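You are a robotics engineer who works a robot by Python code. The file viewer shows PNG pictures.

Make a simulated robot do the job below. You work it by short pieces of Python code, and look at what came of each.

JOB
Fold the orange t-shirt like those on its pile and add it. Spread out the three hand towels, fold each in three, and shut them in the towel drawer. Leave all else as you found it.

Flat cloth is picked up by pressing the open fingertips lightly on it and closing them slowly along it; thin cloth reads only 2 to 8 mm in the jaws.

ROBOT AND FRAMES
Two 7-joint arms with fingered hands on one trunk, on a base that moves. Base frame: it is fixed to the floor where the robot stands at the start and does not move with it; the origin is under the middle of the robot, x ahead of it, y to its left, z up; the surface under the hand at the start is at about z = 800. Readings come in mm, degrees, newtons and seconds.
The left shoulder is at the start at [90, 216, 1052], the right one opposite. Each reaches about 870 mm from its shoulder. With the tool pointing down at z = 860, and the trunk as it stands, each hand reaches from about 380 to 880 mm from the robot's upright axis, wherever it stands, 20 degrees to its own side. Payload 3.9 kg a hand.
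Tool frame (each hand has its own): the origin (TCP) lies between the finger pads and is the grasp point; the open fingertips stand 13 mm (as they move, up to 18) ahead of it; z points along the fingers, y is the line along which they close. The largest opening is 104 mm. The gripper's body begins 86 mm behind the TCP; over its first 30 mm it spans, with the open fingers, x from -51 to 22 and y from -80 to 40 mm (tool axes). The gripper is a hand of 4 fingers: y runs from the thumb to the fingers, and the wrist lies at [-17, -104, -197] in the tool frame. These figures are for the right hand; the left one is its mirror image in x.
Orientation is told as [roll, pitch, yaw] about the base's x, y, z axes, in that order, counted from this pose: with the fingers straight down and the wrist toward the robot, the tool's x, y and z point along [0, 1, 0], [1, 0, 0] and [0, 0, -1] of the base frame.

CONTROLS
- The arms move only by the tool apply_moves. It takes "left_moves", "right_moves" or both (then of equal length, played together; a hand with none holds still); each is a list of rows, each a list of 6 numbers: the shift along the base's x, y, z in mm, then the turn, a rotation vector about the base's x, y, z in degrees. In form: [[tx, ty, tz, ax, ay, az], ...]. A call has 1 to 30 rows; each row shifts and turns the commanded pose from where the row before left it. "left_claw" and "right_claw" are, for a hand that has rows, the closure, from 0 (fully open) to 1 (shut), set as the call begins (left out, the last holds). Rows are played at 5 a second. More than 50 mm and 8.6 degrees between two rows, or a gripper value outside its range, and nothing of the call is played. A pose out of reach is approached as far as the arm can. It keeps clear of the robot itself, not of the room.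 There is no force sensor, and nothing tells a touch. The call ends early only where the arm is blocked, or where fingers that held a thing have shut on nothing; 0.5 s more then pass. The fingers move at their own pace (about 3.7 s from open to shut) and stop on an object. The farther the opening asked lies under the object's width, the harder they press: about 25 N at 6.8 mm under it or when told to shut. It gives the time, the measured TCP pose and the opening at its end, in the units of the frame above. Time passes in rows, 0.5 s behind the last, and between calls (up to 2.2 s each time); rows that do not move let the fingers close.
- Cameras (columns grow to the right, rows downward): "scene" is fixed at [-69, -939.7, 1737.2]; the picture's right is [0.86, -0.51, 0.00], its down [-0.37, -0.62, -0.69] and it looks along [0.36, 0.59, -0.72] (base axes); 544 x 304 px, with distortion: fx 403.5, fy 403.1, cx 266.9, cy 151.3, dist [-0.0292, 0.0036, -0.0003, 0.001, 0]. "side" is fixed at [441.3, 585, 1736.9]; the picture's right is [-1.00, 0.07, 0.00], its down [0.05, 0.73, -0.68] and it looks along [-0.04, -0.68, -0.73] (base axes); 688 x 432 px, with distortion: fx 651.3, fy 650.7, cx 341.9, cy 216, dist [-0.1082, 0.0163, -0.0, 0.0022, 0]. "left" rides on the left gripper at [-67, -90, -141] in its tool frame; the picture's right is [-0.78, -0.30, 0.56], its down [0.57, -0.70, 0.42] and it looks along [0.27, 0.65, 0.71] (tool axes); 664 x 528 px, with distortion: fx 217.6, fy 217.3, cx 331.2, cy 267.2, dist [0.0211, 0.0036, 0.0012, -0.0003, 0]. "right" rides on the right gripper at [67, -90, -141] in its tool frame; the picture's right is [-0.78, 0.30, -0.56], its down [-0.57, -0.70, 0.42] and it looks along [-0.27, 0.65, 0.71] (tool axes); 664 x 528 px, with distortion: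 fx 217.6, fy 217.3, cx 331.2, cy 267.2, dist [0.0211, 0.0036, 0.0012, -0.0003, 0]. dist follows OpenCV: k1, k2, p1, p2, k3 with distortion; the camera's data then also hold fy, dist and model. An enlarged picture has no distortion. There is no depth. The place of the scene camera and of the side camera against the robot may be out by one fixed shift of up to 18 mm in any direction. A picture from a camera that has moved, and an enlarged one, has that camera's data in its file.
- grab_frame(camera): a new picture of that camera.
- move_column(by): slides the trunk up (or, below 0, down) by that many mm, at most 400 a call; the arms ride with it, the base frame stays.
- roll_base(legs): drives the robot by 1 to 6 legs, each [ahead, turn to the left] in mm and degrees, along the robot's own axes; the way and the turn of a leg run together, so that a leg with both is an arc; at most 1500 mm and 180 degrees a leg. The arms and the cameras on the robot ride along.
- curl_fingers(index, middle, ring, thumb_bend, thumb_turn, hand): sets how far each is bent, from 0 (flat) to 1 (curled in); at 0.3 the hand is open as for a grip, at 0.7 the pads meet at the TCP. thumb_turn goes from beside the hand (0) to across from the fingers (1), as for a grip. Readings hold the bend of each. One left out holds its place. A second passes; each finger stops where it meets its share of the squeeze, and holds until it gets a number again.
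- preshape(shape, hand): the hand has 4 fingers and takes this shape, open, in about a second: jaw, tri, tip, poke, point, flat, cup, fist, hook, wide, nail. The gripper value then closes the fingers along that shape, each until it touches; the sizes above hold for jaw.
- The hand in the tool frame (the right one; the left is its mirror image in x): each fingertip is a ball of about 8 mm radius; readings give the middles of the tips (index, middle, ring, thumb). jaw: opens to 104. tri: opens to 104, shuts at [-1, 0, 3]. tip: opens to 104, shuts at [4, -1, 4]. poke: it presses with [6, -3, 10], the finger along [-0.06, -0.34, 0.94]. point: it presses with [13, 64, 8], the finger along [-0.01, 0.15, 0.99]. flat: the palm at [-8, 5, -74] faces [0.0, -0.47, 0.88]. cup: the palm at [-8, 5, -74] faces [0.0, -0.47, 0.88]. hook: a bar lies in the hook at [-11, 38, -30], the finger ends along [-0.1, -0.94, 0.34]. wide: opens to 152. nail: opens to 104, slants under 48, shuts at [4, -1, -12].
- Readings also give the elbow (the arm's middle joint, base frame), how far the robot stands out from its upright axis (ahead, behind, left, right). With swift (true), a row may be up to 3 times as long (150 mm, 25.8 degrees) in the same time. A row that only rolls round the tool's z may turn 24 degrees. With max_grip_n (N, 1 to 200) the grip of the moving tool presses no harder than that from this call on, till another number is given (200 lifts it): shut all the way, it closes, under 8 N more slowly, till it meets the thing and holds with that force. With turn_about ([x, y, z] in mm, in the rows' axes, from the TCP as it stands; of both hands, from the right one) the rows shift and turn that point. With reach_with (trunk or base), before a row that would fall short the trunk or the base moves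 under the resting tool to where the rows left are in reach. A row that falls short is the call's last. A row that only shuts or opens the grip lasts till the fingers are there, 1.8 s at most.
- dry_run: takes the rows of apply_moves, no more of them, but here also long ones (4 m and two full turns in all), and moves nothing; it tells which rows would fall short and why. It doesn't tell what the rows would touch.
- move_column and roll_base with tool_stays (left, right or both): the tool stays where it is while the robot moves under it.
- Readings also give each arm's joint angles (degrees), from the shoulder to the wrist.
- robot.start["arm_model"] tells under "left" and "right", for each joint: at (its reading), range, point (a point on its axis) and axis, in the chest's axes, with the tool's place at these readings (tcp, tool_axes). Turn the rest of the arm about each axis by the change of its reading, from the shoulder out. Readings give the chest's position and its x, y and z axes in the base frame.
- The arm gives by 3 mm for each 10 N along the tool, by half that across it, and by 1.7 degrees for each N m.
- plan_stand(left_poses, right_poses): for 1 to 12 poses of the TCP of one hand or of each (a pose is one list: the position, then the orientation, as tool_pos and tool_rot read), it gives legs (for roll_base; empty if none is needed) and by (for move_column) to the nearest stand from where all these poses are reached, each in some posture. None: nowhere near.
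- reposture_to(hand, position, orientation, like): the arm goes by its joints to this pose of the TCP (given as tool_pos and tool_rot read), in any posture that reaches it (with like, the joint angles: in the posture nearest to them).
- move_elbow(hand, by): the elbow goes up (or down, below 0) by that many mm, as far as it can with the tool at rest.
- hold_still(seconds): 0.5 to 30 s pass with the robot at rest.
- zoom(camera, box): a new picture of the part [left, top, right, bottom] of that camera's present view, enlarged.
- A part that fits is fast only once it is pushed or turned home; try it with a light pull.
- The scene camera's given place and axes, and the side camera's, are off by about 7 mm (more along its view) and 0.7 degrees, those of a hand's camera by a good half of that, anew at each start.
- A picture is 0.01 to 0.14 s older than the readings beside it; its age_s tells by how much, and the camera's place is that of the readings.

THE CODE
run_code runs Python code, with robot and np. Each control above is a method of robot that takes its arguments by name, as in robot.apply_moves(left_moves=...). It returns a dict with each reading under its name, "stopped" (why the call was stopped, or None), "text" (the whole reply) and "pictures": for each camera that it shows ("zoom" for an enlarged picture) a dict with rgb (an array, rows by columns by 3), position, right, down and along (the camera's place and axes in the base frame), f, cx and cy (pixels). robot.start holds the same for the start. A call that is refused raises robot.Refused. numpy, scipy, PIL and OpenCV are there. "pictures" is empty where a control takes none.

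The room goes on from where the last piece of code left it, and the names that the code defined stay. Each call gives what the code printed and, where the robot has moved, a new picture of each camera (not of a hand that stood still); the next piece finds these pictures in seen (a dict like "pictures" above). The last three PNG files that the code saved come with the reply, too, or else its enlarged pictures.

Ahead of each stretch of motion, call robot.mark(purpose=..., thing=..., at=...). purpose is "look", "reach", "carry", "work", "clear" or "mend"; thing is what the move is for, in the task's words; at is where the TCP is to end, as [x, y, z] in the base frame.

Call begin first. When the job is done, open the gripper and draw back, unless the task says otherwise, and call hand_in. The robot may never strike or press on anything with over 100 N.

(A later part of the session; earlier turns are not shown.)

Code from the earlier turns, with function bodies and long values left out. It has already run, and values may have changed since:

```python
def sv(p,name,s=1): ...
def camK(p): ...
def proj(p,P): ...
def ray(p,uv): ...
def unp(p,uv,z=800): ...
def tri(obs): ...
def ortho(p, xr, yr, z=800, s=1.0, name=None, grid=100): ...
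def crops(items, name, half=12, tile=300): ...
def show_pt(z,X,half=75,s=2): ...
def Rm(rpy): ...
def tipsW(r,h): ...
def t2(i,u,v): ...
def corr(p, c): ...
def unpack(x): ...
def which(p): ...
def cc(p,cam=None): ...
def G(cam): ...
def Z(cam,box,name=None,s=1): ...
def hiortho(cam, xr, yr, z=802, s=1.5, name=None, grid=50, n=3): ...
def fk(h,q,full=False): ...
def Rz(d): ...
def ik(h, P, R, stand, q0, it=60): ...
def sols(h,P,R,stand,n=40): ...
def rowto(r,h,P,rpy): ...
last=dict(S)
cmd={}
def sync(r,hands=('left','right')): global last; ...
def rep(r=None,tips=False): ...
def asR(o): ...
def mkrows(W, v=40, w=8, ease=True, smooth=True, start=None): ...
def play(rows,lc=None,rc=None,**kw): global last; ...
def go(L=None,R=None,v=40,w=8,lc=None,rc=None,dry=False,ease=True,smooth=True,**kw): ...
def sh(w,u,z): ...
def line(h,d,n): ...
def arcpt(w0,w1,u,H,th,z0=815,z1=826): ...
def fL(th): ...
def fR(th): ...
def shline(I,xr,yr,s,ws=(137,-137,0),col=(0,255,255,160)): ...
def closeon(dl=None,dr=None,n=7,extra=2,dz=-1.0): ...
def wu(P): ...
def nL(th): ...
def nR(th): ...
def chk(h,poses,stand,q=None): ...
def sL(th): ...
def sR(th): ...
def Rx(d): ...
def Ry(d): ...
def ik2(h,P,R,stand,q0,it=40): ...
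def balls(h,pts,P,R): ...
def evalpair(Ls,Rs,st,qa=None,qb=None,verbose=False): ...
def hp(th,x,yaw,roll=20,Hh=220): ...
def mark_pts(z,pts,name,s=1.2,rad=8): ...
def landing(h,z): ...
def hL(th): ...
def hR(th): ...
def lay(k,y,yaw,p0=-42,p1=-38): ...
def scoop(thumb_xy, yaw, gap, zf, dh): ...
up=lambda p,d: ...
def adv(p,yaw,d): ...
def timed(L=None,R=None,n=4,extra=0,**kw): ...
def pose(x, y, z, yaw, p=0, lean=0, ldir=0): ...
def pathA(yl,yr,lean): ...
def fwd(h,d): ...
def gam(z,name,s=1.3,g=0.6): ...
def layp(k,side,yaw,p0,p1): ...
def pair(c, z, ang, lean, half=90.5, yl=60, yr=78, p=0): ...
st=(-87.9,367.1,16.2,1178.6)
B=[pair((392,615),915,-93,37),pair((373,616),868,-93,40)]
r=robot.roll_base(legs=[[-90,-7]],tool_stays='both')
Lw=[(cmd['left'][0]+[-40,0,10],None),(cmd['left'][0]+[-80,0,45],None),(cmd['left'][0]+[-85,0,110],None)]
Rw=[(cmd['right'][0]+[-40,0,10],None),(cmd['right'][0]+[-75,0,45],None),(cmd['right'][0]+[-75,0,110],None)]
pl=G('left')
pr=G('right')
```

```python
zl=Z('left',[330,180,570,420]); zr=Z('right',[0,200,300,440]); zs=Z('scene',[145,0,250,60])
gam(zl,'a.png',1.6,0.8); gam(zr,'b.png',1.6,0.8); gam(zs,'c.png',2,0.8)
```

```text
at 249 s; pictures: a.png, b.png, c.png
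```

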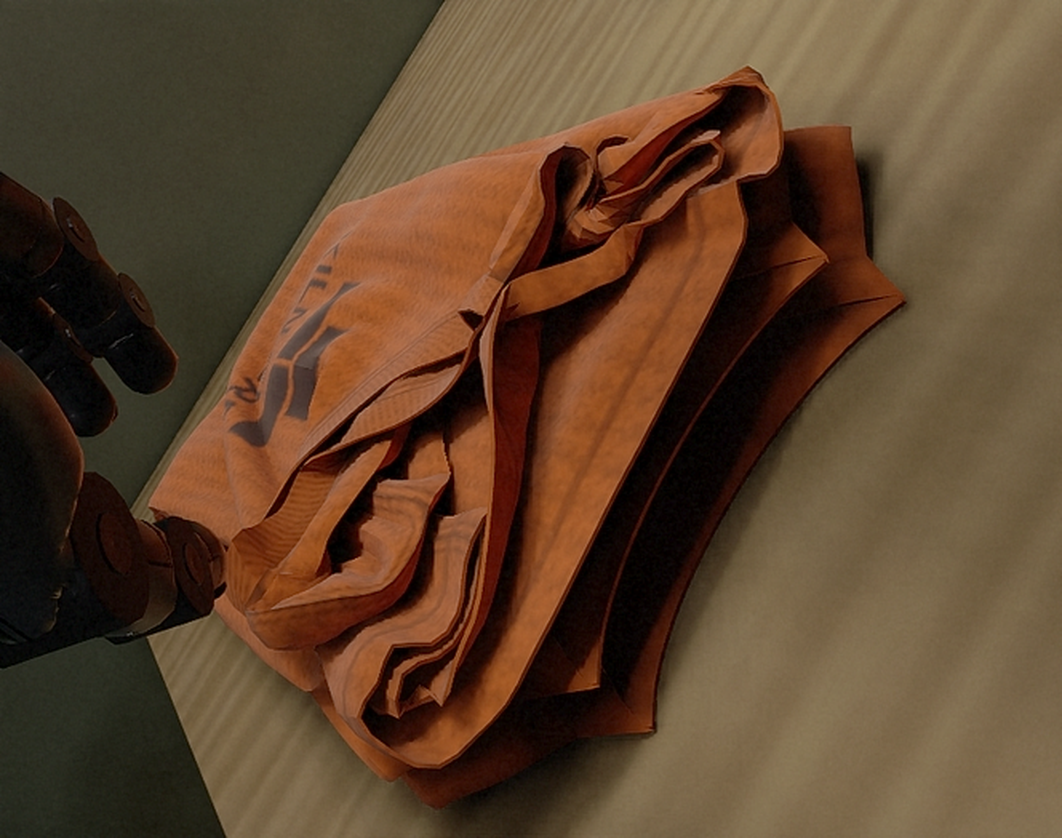

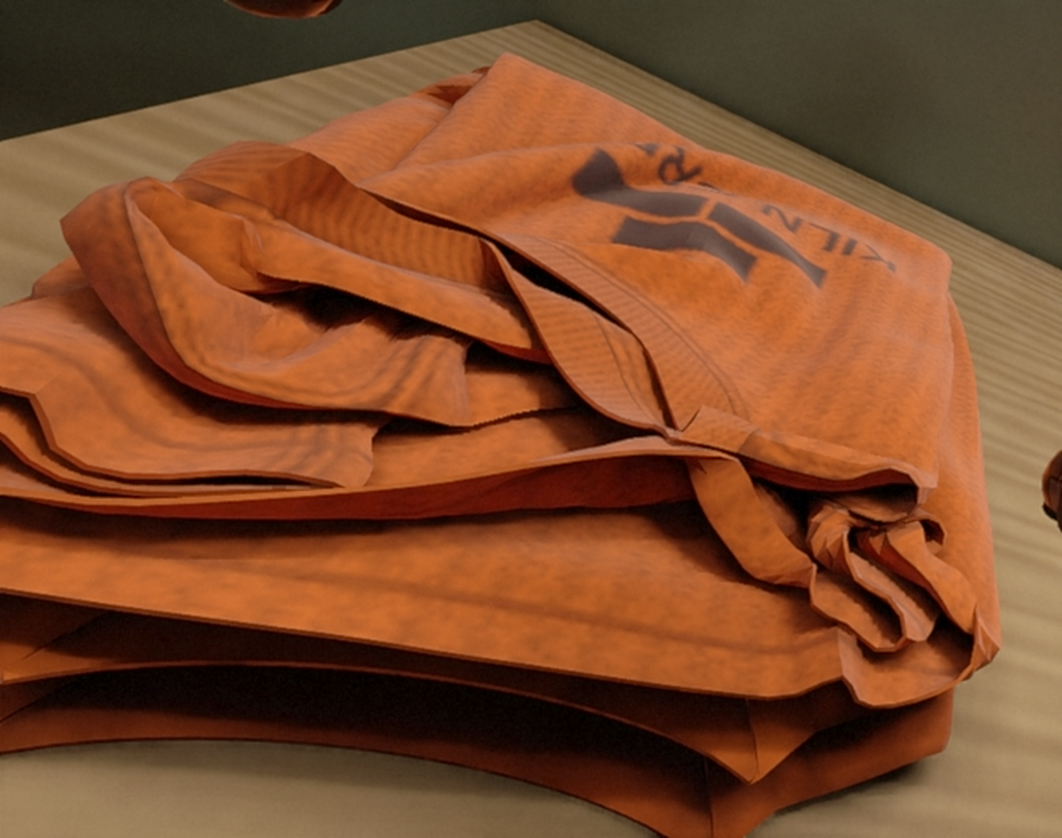

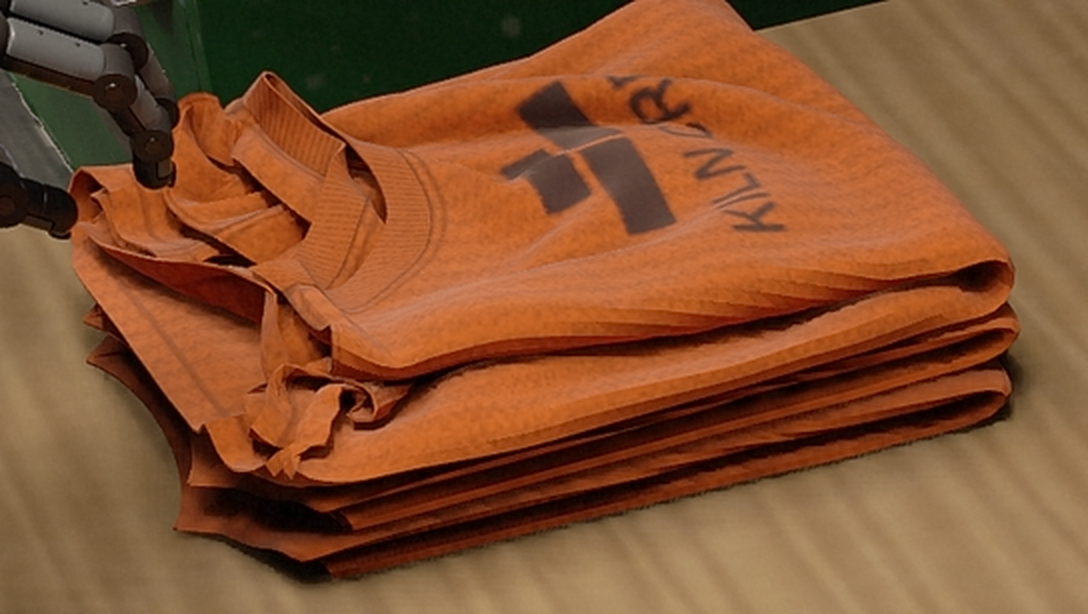

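```python
def T3(a=None,b=None,c=None,sa=1.6,sb=1.6,sc=2):
    o=[]
    if a: o.append((zl,np.array(a)/sa))
    if b: o.append((zr,np.array(b)/sb))
    if c: o.append((zs,np.array(c)/sc))
    return tri(o)
print('right collar tip',T3((505,285),(672,437),(255,268)))
print('right shoulder corner',T3((567,147),(925,480),(385,372)))
print('left collar top',T3((232,540),(300,152),(267,72)))
print('left shoulder loop',T3((250,640),(65,220),None), T3((245,615),(135,180),(195,95)))
print('sleeve seam',T3((448,478),(468,425),None))
print('hem flap',T3((487,515),(372,485),None))
print('hem right corner',T3((740,182),(840,678),(205,430)))
print('hem right corner2',T3((750,68),(997,650),(290,475)))
print('pile collar tip top',T3((828,262),(755,780),(190,482)))
print('pile collar tip left',T3((598,687),None,(85,322)))
print('fold right corner',T3((330,212),(950,260),(1005,255)))
print('fold left corner',T3((150,505),(505,55),None))
print('logo',T3((358,285),(822,288),(630,233)),T3((235,428),(598,150),(530,88)))
```

```text
right collar tip (array([369.5, 595.4, 880.2]), [8.5, 8.0, 4.6])
right shoulder corner (array([394.6, 513.5, 869.1]), [2.6, 2.7, 0.5])
left collar top (array([430. , 720.6, 897.1]), [2.8, 3.6, 2.3])
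left shoulder loop (array([381.4, 739.7, 888.3]), [4.1, 4.1]) (array([402.8, 738.7, 887.7]), [1.4, 1.8, 0.6])
sleeve seam (array([390.1, 653.6, 849.8]), [0.5, 0.5])
hem flap (array([359.7, 662.4, 849.6]), [0.5, 0.5])
hem right corner (array([322.9, 536.9, 851.2]), [1.0, 1.2, 1.3])
hem right corner2 (array([339.8, 485.1, 853.2]), [0.4, 0.5, 0.5])
pile collar tip top (array([314.3, 548.3, 822.2]), [1.3, 1.7, 3.0])
pile collar tip left (array([323. , 694.2, 822.2]), [1.5, 1.5])
fold right corner (array([662.1, 478.6, 863.6]), [5.6, 4.4, 1.3])
fold left corner (array([607.3, 734.8, 888. ]), [0.8, 0.8])
logo (array([527.1, 563.4, 868.9]), [0.5, 1.5, 1.0]) (array([531.5, 671.1, 888.6]), [1.2, 1.9, 1.1])
at 249 s; pictures: none, as the robot has not moved
```

```python
for z in (850,865,880): print(z,unp(zr,np.array([505,55])/1.6,z),unp(zs,np.array([[725,2],[640,2],[345,105]])/2,z))
hiortho('scene',(280,720),(430,800),866,2.2,'a.png',20)
```

```text
850 [[719.  763.3 850. ]] [[672.2 773.7 850. ]
 [637.8 794.  850. ]
 [479.6 769.7 850. ]]
865 [[674.1 751.7 865. ]] [[659.6 744.6 865. ]
 [625.7 764.6 865. ]
 [470.2 740.7 865. ]]
880 [[629.2 740.1 880. ]] [[646.9 715.6 880. ]
 [613.7 735.2 880. ]
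 [460.8 711.7 880. ]]
at 249 s; pictures: a.png
```

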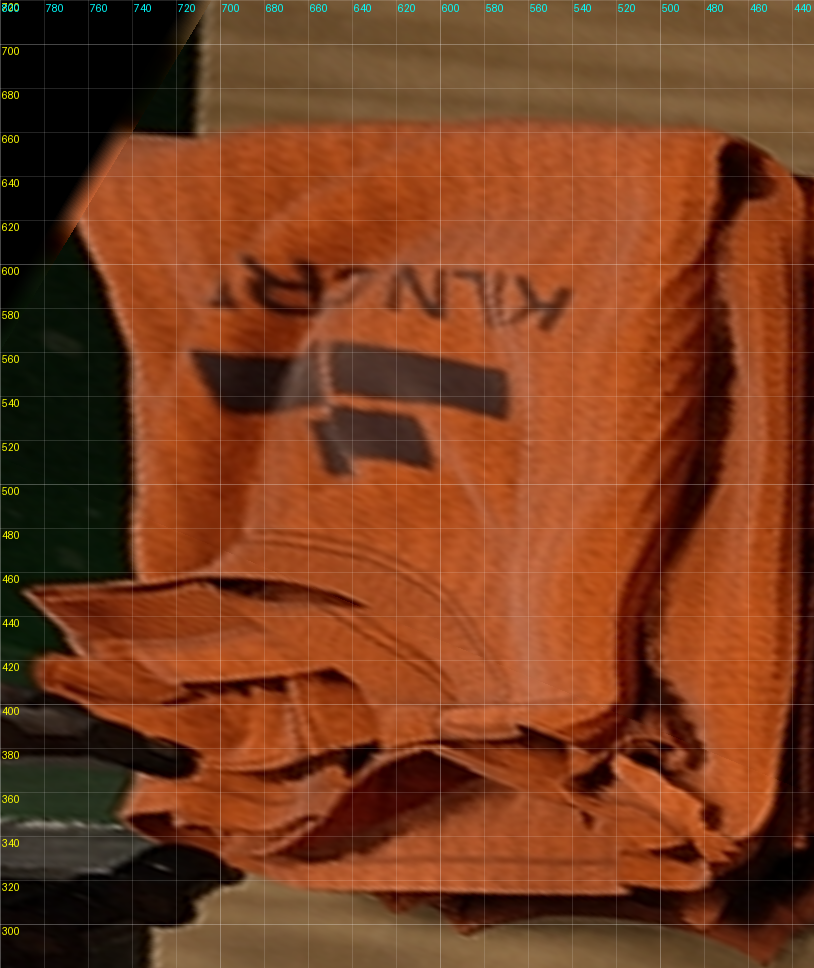

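```python
st=(-175.1,346.5,9.1,1178.2)
HL=pose(425,718,965,-15,-8); HR=pose(405,540,950,10,-8)
print(evalpair([HL,pose(425,718,890,-15,-8),pose(325,690,872,-15,-40)],[HR,pose(405,540,875,10,-8),pose(345,505,870,10,-35)],st,last['left_joint angles'],last['right_joint angles'],True)[:2])
_=go(L=[HL],R=[HR],v=30,dry=True)
robot.mark(purpose='mend',thing='orange t-shirt: pull the shoulders out flat',at=[425,718,890])
go(L=[HL],R=[HR],v=30,lc=0.62,rc=0.62); rep()
pl=G('left');pr=G('right'); zl=Z('left',[280,130,640,500]); zr=Z('right',[0,130,380,500]); gam(zl,'a.png',1.6,0.8); gam(zr,'b.png',1.6,0.8)
```

```text
L [425 718 965] [ 45  77 -48 106  69 -43  21] e0 elz1157 | R [405 540 950] [ 70  24 -73  96  28 -84  86] e0 elz1106 | m31 clr37
 L [425 718 890] [ 40  72 -52 102  61 -36  22] e0 elz1124 | R [405 540 875] [ 61  20 -75  90  18 -79  86] e0 elz1057 | m36 clr37
 L [325 690 872] [-14  53 -17 116   8  -4  35] e0 elz998 | R [345 505 870] [ 40  22 -79 100 -30 -83  94] e0 elz972 | m28 clr66
(np.float64(28.29587063184134), np.float64(36.90450236966953))
7 rows: every row is in reach
left fingertips at the last pose, as now bent (base frame): [[446.0, 703.0, 964.0], [451.0, 722.0, 964.0], [457.0, 742.0, 968.0], [401.0, 724.0, 959.0]]
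right fingertips at the last pose, as now bent (base frame): [[428.0, 553.0, 949.0], [432.0, 533.0, 949.0], [435.0, 513.0, 952.0], [381.0, 536.0, 943.0]]
t 251.0 stopped None base [-175.1, 346.5, 9.1] chest [-174.8, 346.7, 1178.6]
  left [425.2, 717.3, 965.2] [-0.1, -7.7, -15.0] gap 37.5 q [42, 75, -44, 106, 68, -46, 19] el [-38, 852, 1144]
  right [405.3, 539.2, 949.3] [0.0, -7.7, 10.2] gap 37.2 q [102, 29, -106, 100, 51, -63, 110] el [231, 178, 1264]
at 251 s; pictures: scene, right, left, side, a.png, b.png
```

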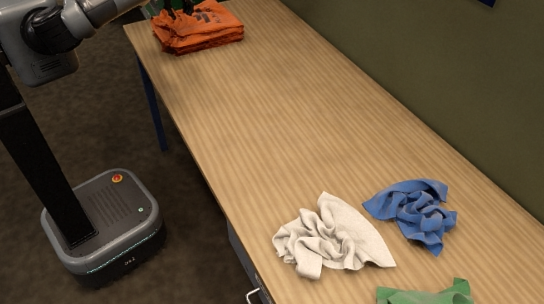

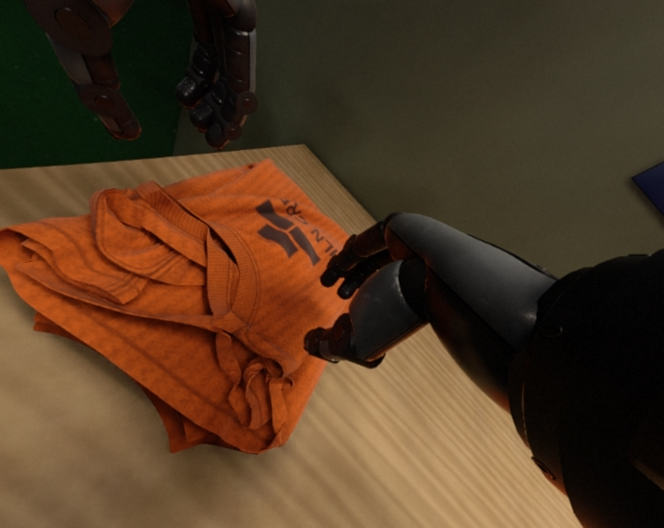

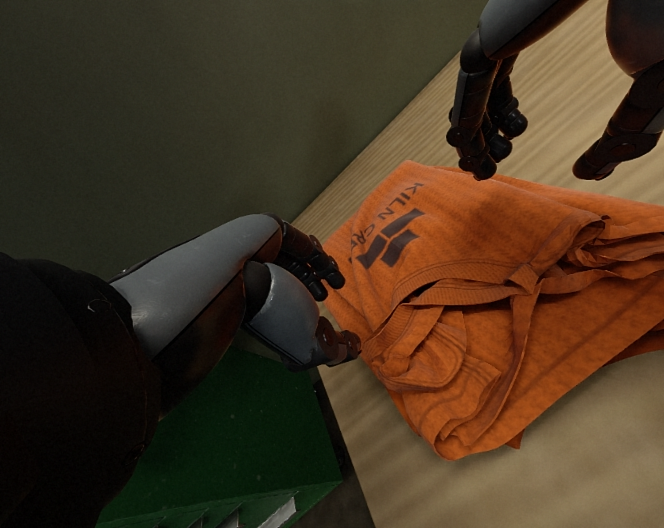

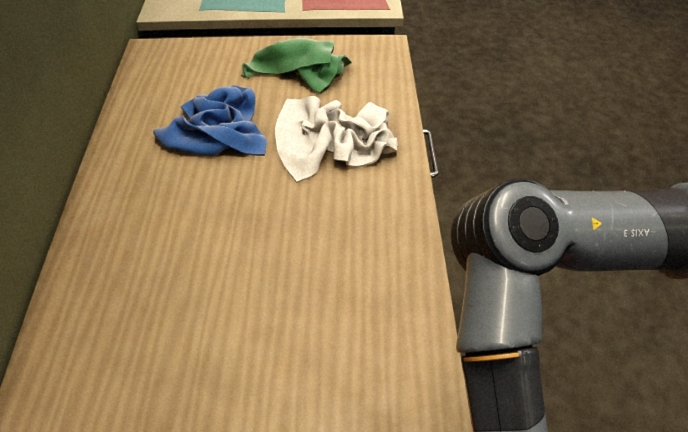

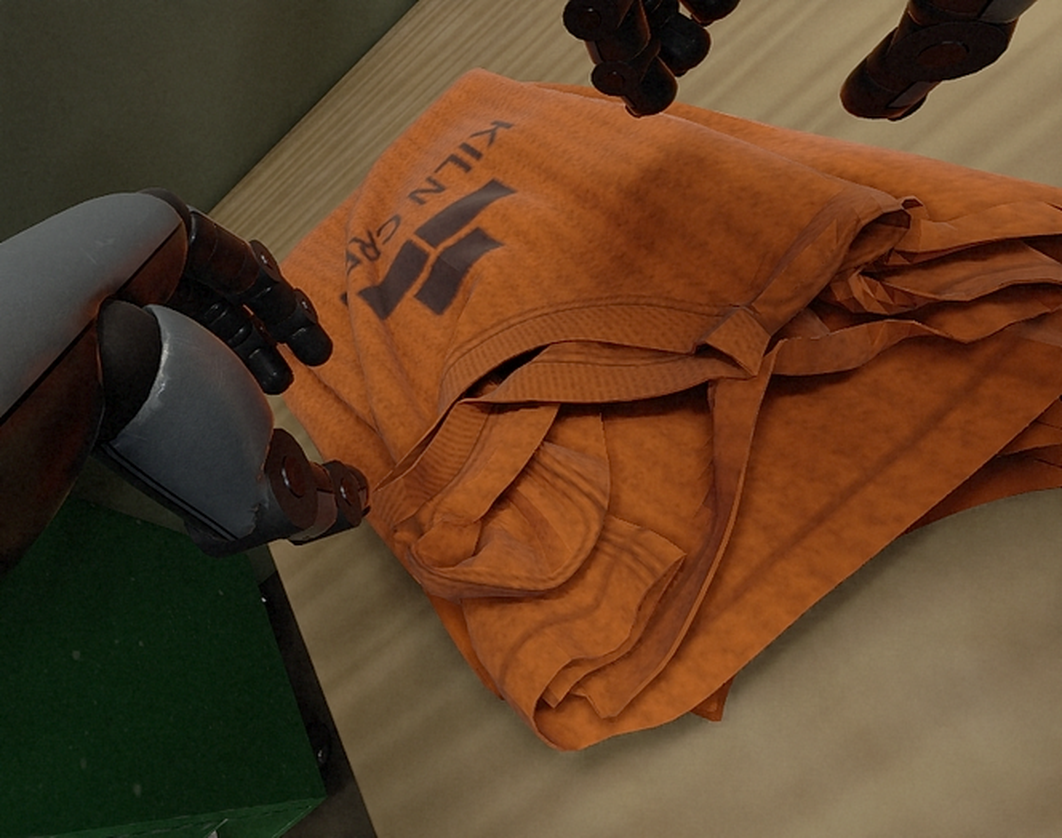

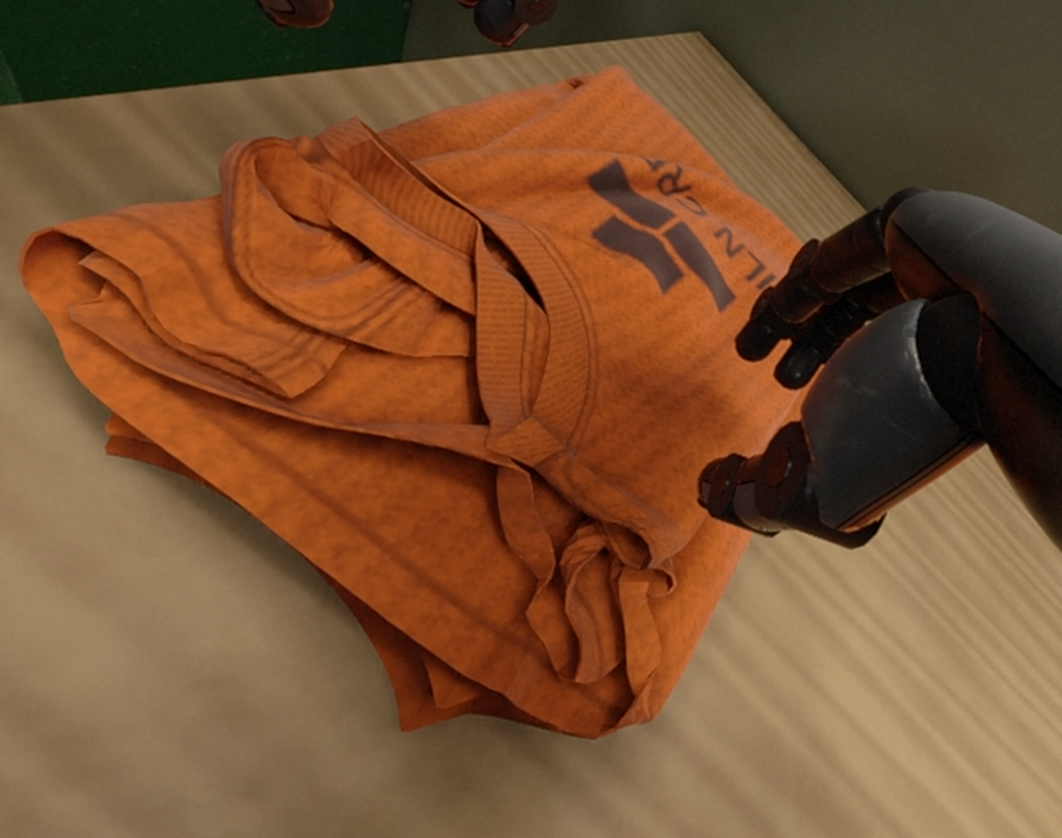

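```python
print('L collar tip',T3((378,490),(357,120),(267,72)))
print('L collar/shoulder seam',T3((398,530),(318,140),(228,108)))
print('L shoulder corner',T3((420,588),(222,170),None))
print('back rib kink',T3((462,402),(478,222),(347,143)))
print('crease',T3((557,408),(476,305),None),T3((455,522),(330,222),None))
print('R collar tip',T3((757,373),(487,447),(255,268)))
print('R collar seam',T3((748,305),(572,447),(330,288)))
print('R shoulder corner',T3((900,205),(660,562),(385,372)))
print('R seam near corner',T3((850,185),(668,530),None))
ortho(zl,(300,520),(460,780),875,3,'a.png',20); ortho(zr,(300,520),(460,780),875,3,'b.png',20)
```

```text
L collar tip (array([432.5, 731.2, 892.4]), [1.1, 2.0, 2.5])
L collar/shoulder seam (array([417.6, 736. , 880.4]), [0.4, 1.4, 1.7])
L shoulder corner (array([397.2, 747.8, 862.7]), [3.7, 3.7])
back rib kink (array([444.1, 676.1, 879.9]), [2.4, 2.0, 3.8])
crease (array([413.5, 648.5, 871.2]), [1.0, 1.0]) (array([413.7, 718.7, 852. ]), [2.3, 2.3])
R collar tip (array([370.8, 598.6, 879.5]), [2.2, 2.5, 3.9])
R collar seam (array([392.6, 574.7, 875.1]), [4.2, 2.2, 4.9])
R shoulder corner (array([386. , 512.7, 867. ]), [5.6, 4.9, 9.0])
R seam near corner (array([385.5, 526.8, 890.6]), [2.5, 2.5])
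at 251 s; pictures: a.png, b.png
```

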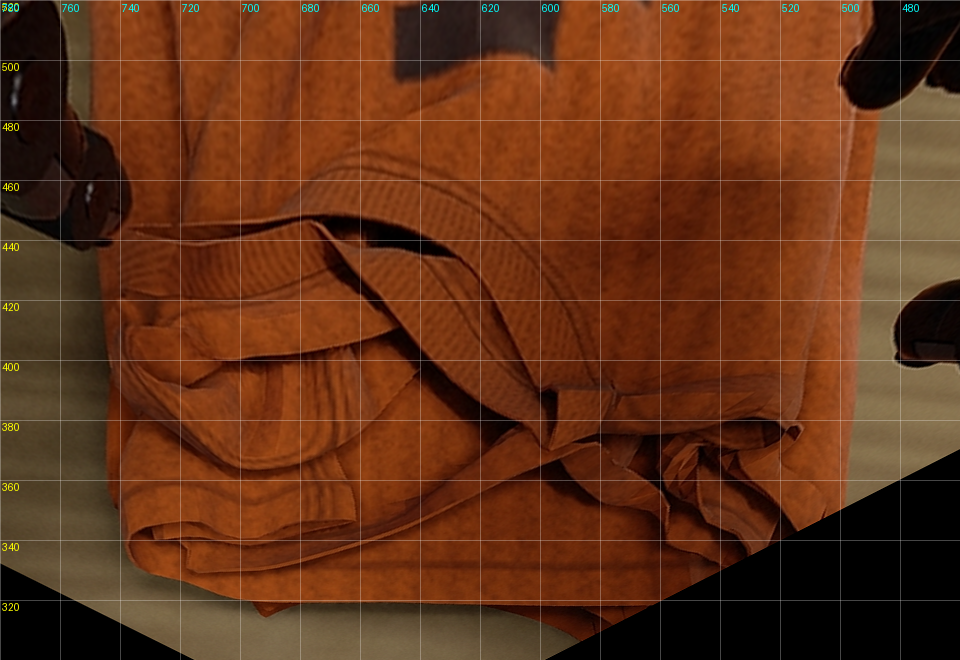

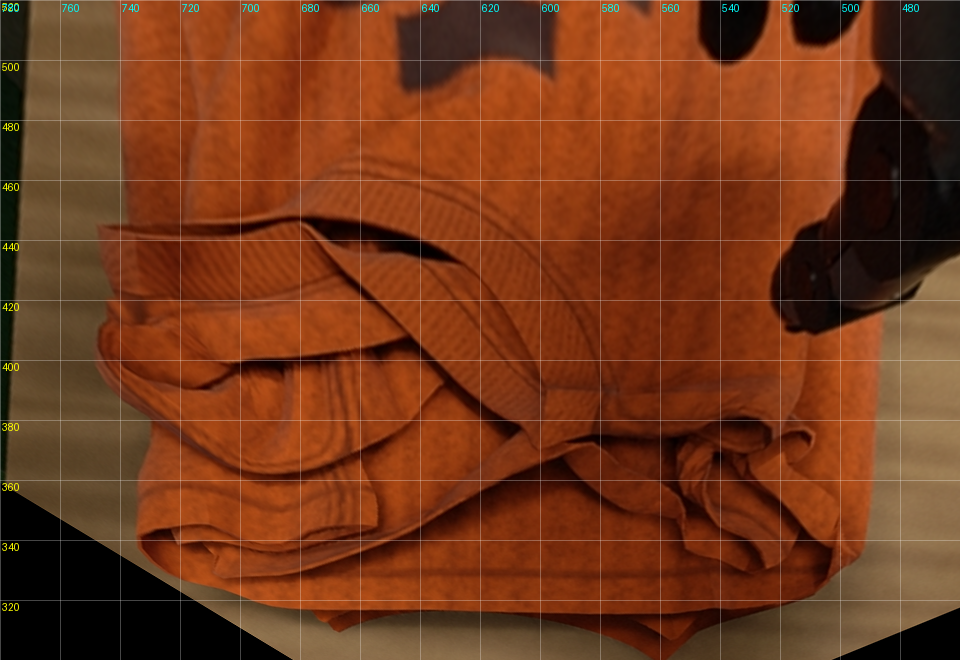

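```python
PL=scoop((409,724),-15,38,879,7); PR=scoop((392,545),10,38,860,0)
print(PL[0],PR[0])
go(L=[up(PL,25),PL],R=[up(PR,30),PR],v=16); rep(tips=True)
print(tipsW(last,'left').round(1),tipsW(last,'right').round(1))
gam(Z('left',[280,60,664,440]),'a.png',1.5,0.8); gam(Z('right',[0,80,400,440]),'b.png',1.5,0.8)
```

```text
[435.24 716.97 886.08] [418.52 549.68 863.6 ]
t 252.8 stopped None base [-175.1, 346.5, 9.1] chest [-175.1, 346.7, 1177.9]
  left [434.5, 716.9, 886.2] [-0.1, 6.3, -15.0] gap 37.5 q [49, 62, -52, 92, 70, -56, 13] el [14, 823, 1115]
     bend [0.55, 0.55, 0.55, 0.56, 1.0] tips [[-8.3, 26.9, 3.2], [11.7, 26.3, 3.4], [31.8, 27.4, 0.3], [-0.2, -28.3, 3.5]] cmd [435.2 717.  886.1]
  right [419.3, 549.4, 863.9] [0.0, -1.2, 10.2] gap 37.5 q [94, 21, -108, 86, 53, -57, 105] el [234, 206, 1209]
     bend [0.55, 0.55, 0.55, 0.56, 1.0] tips [[8.7, 26.9, 3.9], [-10.7, 27.0, 4.6], [-32.5, 28.6, 1.2], [-0.5, -28.3, 3.2]] cmd [418.5 549.7 863.6]
[[457.8 702.  880.1]
 [462.4 721.5 879.9]
 [469.  740.6 882.8]
 [406.9 724.1 885.8]] [[444.3 562.7 860.6]
 [447.9 543.7 859.9]
 [453.2 522.5 863.3]
 [391.6 543.9 860.1]]
at 253 s; pictures: scene, right, left, side, a.png, b.png
```

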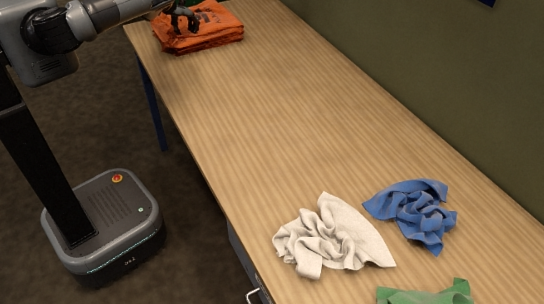

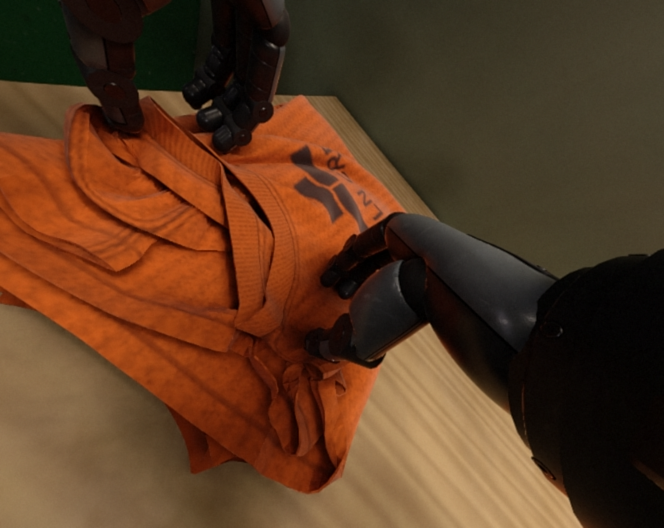

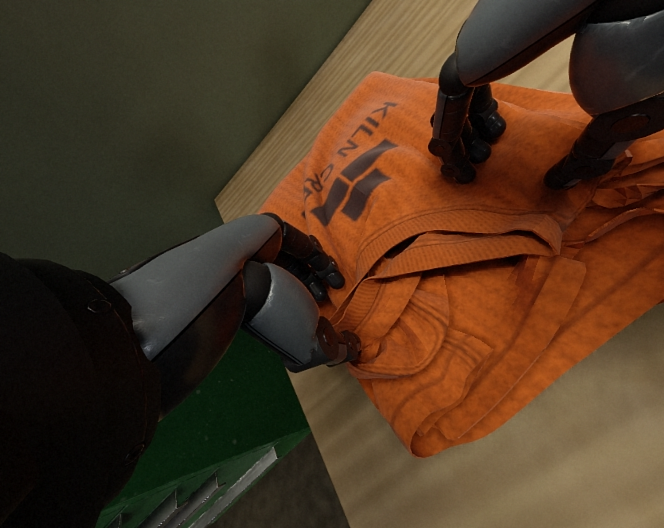

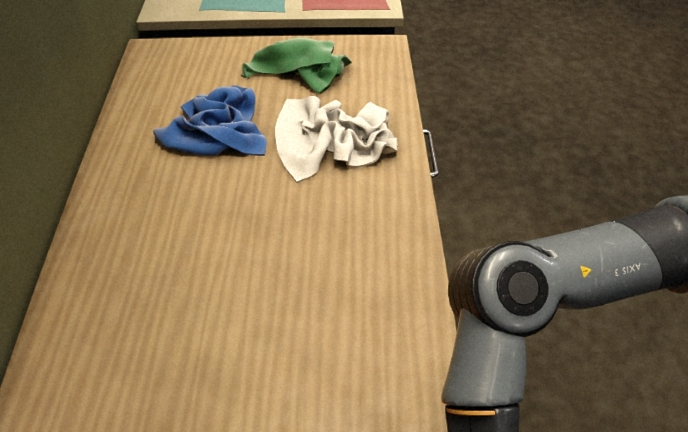

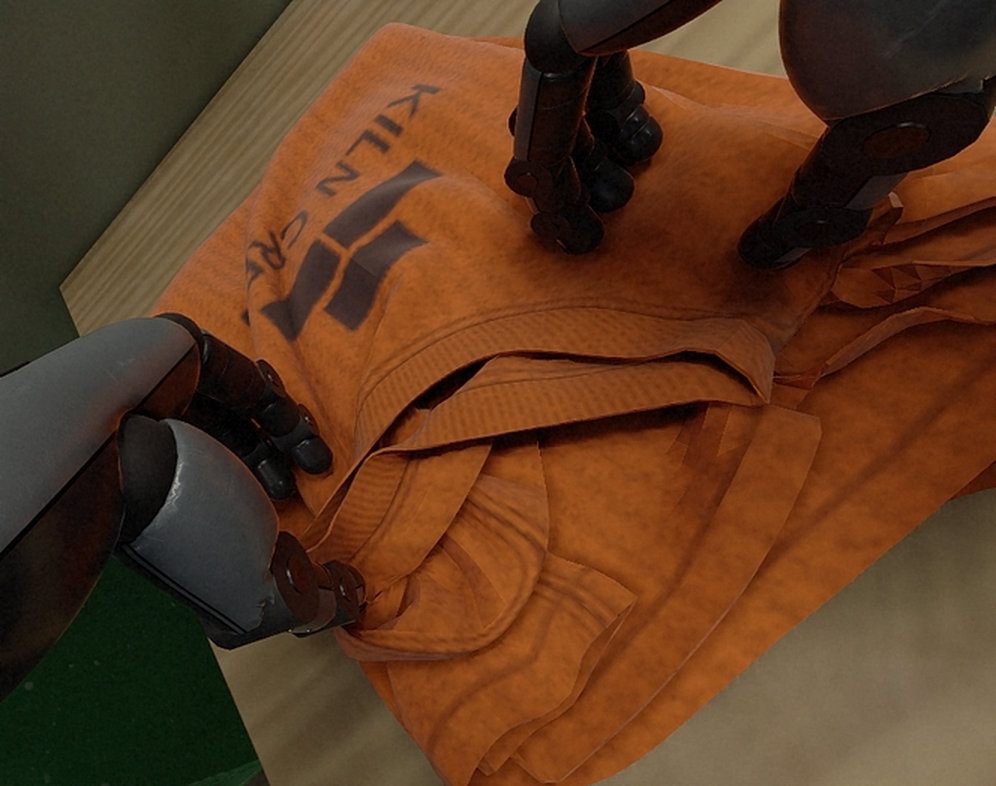

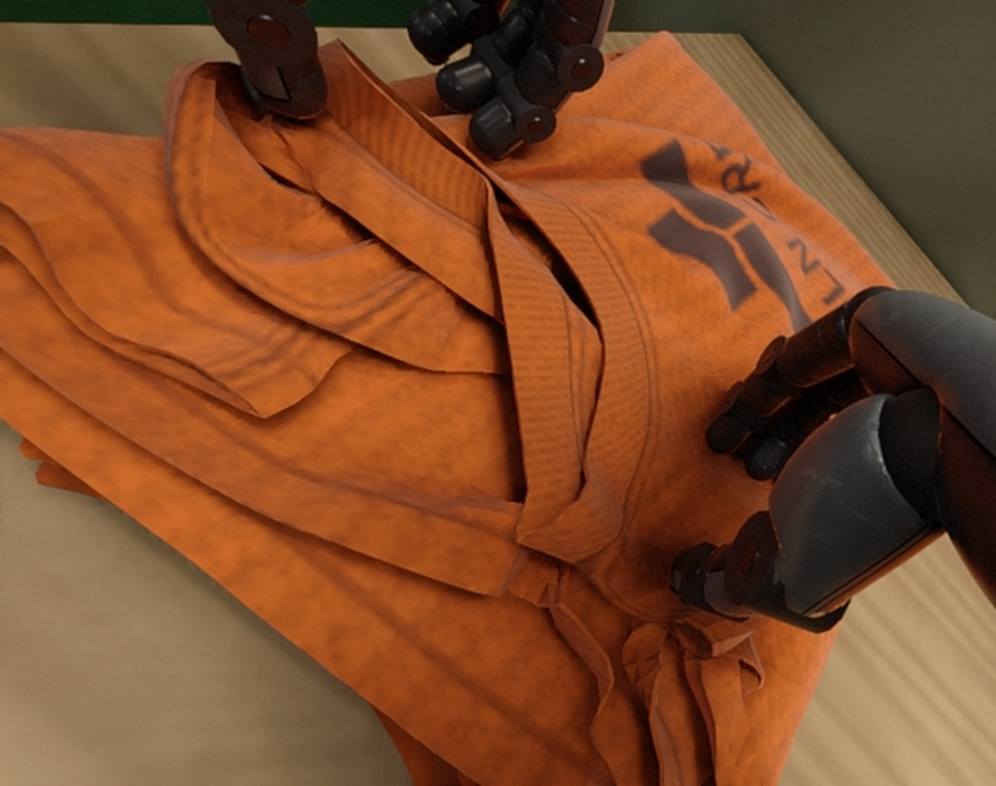

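```python
rows={'left':np.r_[line('left',fwd('left',-8),7),np.zeros((2,6))],'right':np.r_[line('right',[0,0,-4],1),np.zeros((8,6))]}
play(rows,lc=1,rc=1)
go(L=[(cmd['left'][0]+[-30,-5,14],Rz(-15)@Rm([0,-10,0]))],R=[(cmd['right'][0]+[-8,-5,28],None)],v=12,w=5); rep(tips=True)
gam(Z('left',[280,60,664,440]),'a.png',1.5,0.8); gam(Z('right',[0,80,400,440]),'b.png',1.5,0.8); gam(Z('scene',[145,0,250,60]),'c.png',2,0.8)
```

```text
t 256.9 stopped None base [-175.1, 346.5, 9.1] chest [-174.6, 346.7, 1178.3]
  left [397.1, 714.0, 900.0] [0.0, -10.1, -14.9] gap 0.0 q [31, 75, -44, 110, 56, -36, 25] el [-68, 856, 1121]
     bend [0.71, 0.67, 0.72, 0.7, 1.0] tips [[-6.3, 0.9, 2.6], [11.2, 8.3, 6.2], [28.5, -0.3, -0.5], [3.9, 3.1, 1.4]] cmd [397.5 714.  900.1]
  right [411.4, 544.5, 886.7] [0.0, -1.2, 10.2] gap 0.0 q [97, 24, -107, 90, 54, -58, 105] el [234, 197, 1227]
     bend [0.68, 0.69, 0.71, 0.69, 1.0] tips [[7.4, 5.2, 5.5], [-11.4, 9.4, 3.0], [-29.5, 1.2, 1.0], [-0.3, -10.3, 2.7]] cmd [410.5 544.7 887.6]
at 258 s; pictures: scene, right, left, side, a.png, b.png, c.png
```

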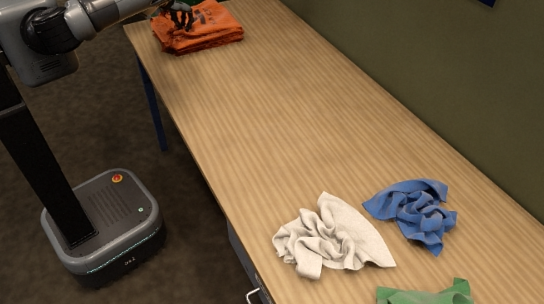

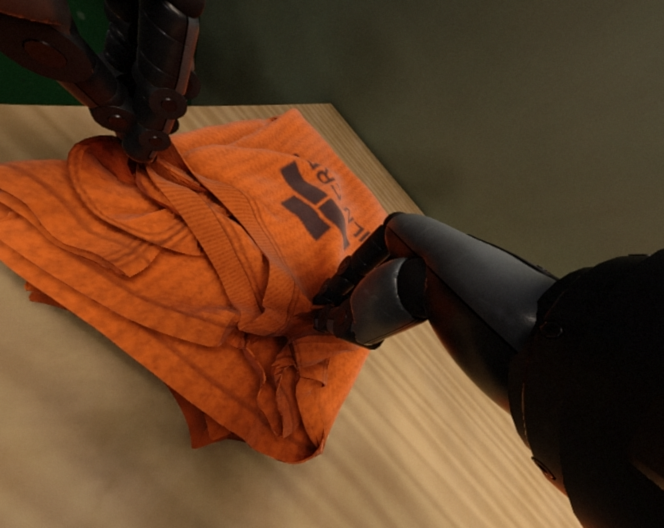

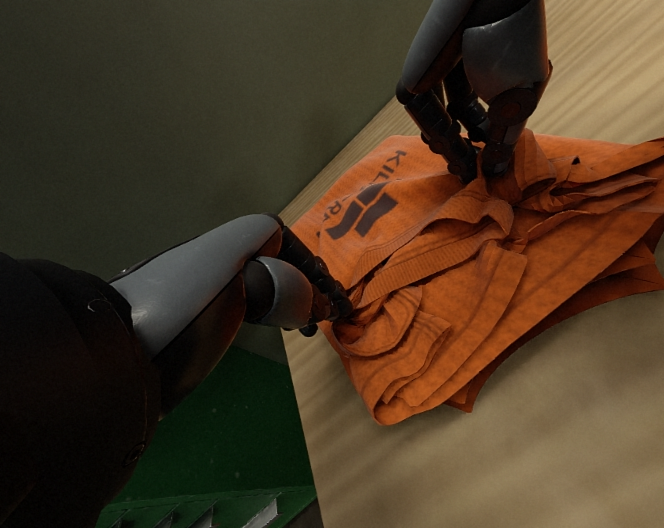

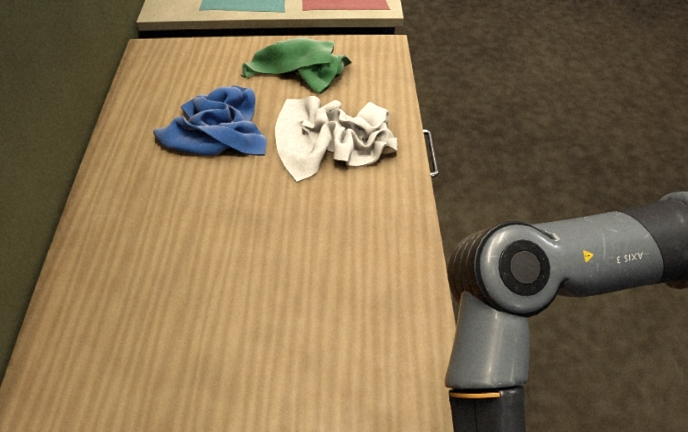

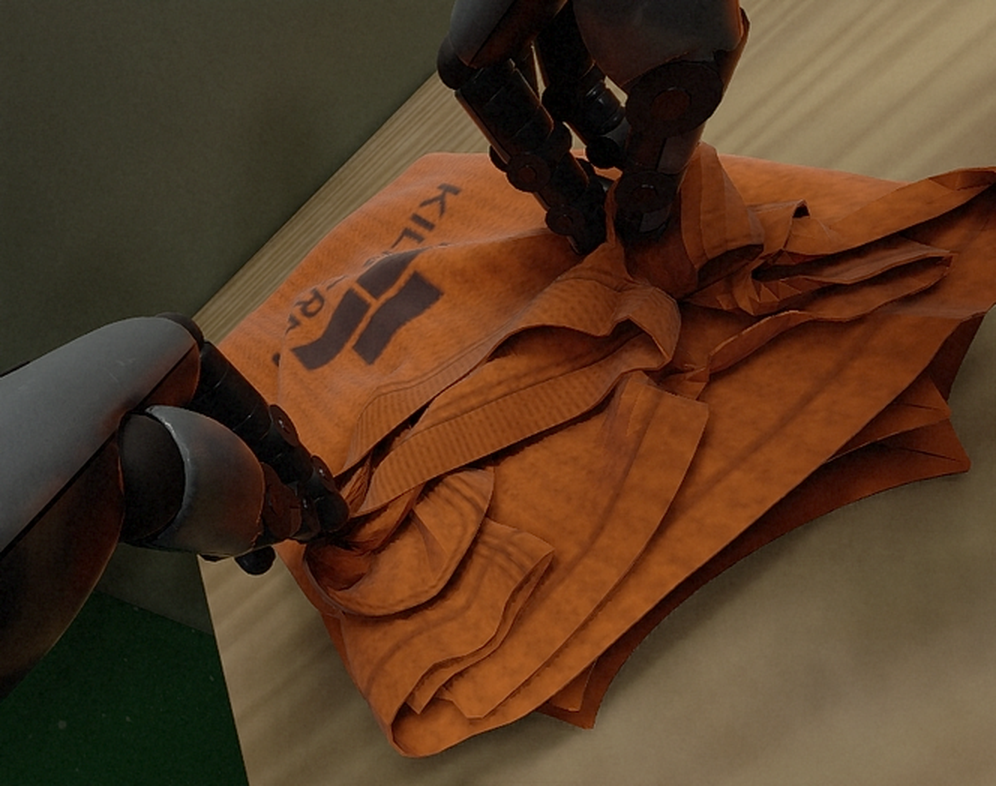

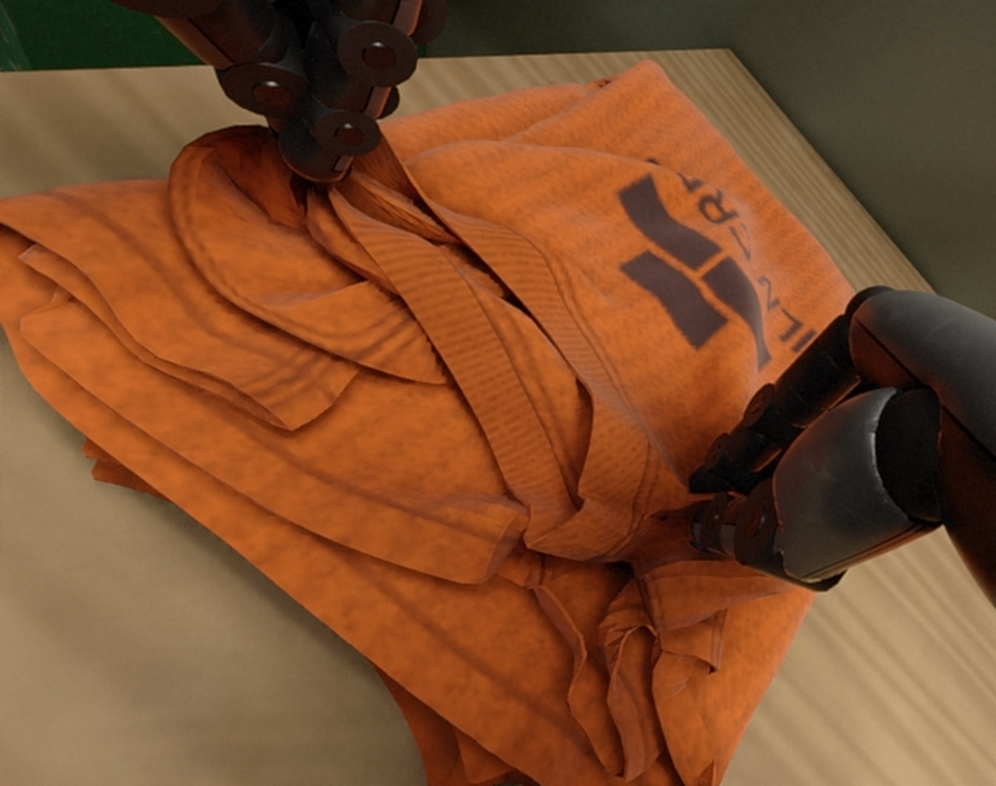

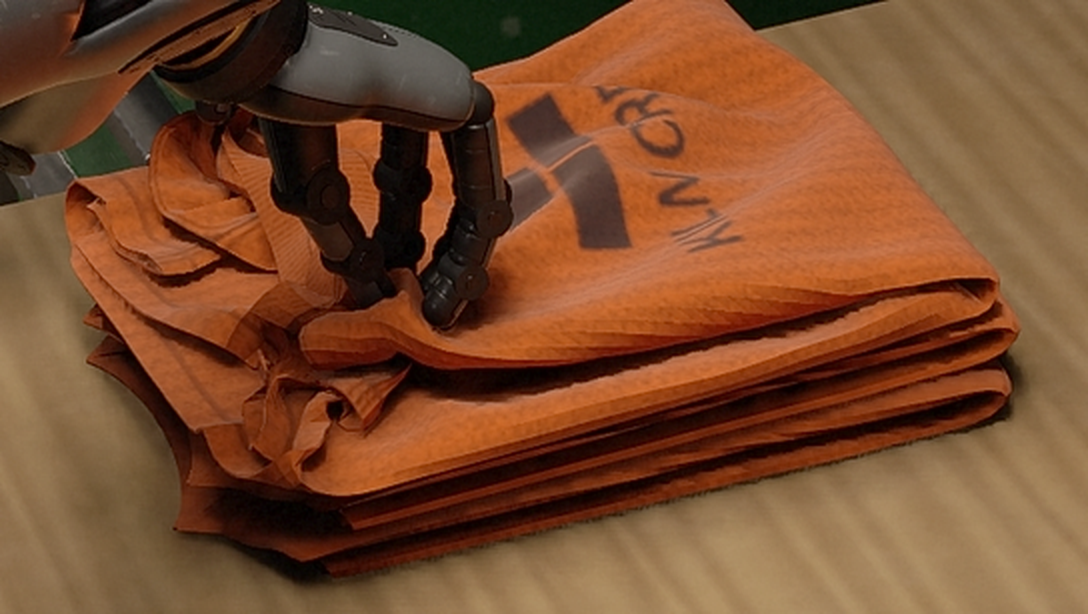

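```python
Lw=[(np.array([355,702,898.]),Rz(-15)@Rm([0,-22,0])),(np.array([324,690,874.]),Rz(-15)@Rm([0,-32,0]))]
Rw=[(np.array([396,528,890.]),None),(np.array([384,514,874.]),Rz(10)@Rm([0,-8,0]))]
go(L=Lw,R=Rw,v=12,w=4); rep()
gam(Z('left',[280,60,664,440]),'a.png',1.5,0.8); gam(Z('right',[0,80,400,440]),'b.png',1.5,0.8); gam(Z('scene',[145,0,250,60]),'c.png',2,0.8)
```

```text
t 262.6 stopped None base [-175.1, 346.5, 9.1] chest [-174.6, 347.0, 1177.7]
  left [323.6, 690.0, 874.7] [0.0, -31.9, -14.9] gap 0.0 q [-11, 63, -21, 119, 12, -13, 41] el [-197, 824, 1034]
  right [383.9, 513.9, 873.6] [-0.1, -8.0, 10.0] gap 0.0 q [96, 29, -112, 103, 39, -63, 119] el [237, 170, 1227]
at 263 s; pictures: scene, right, left, side, a.png, b.png, c.png
```

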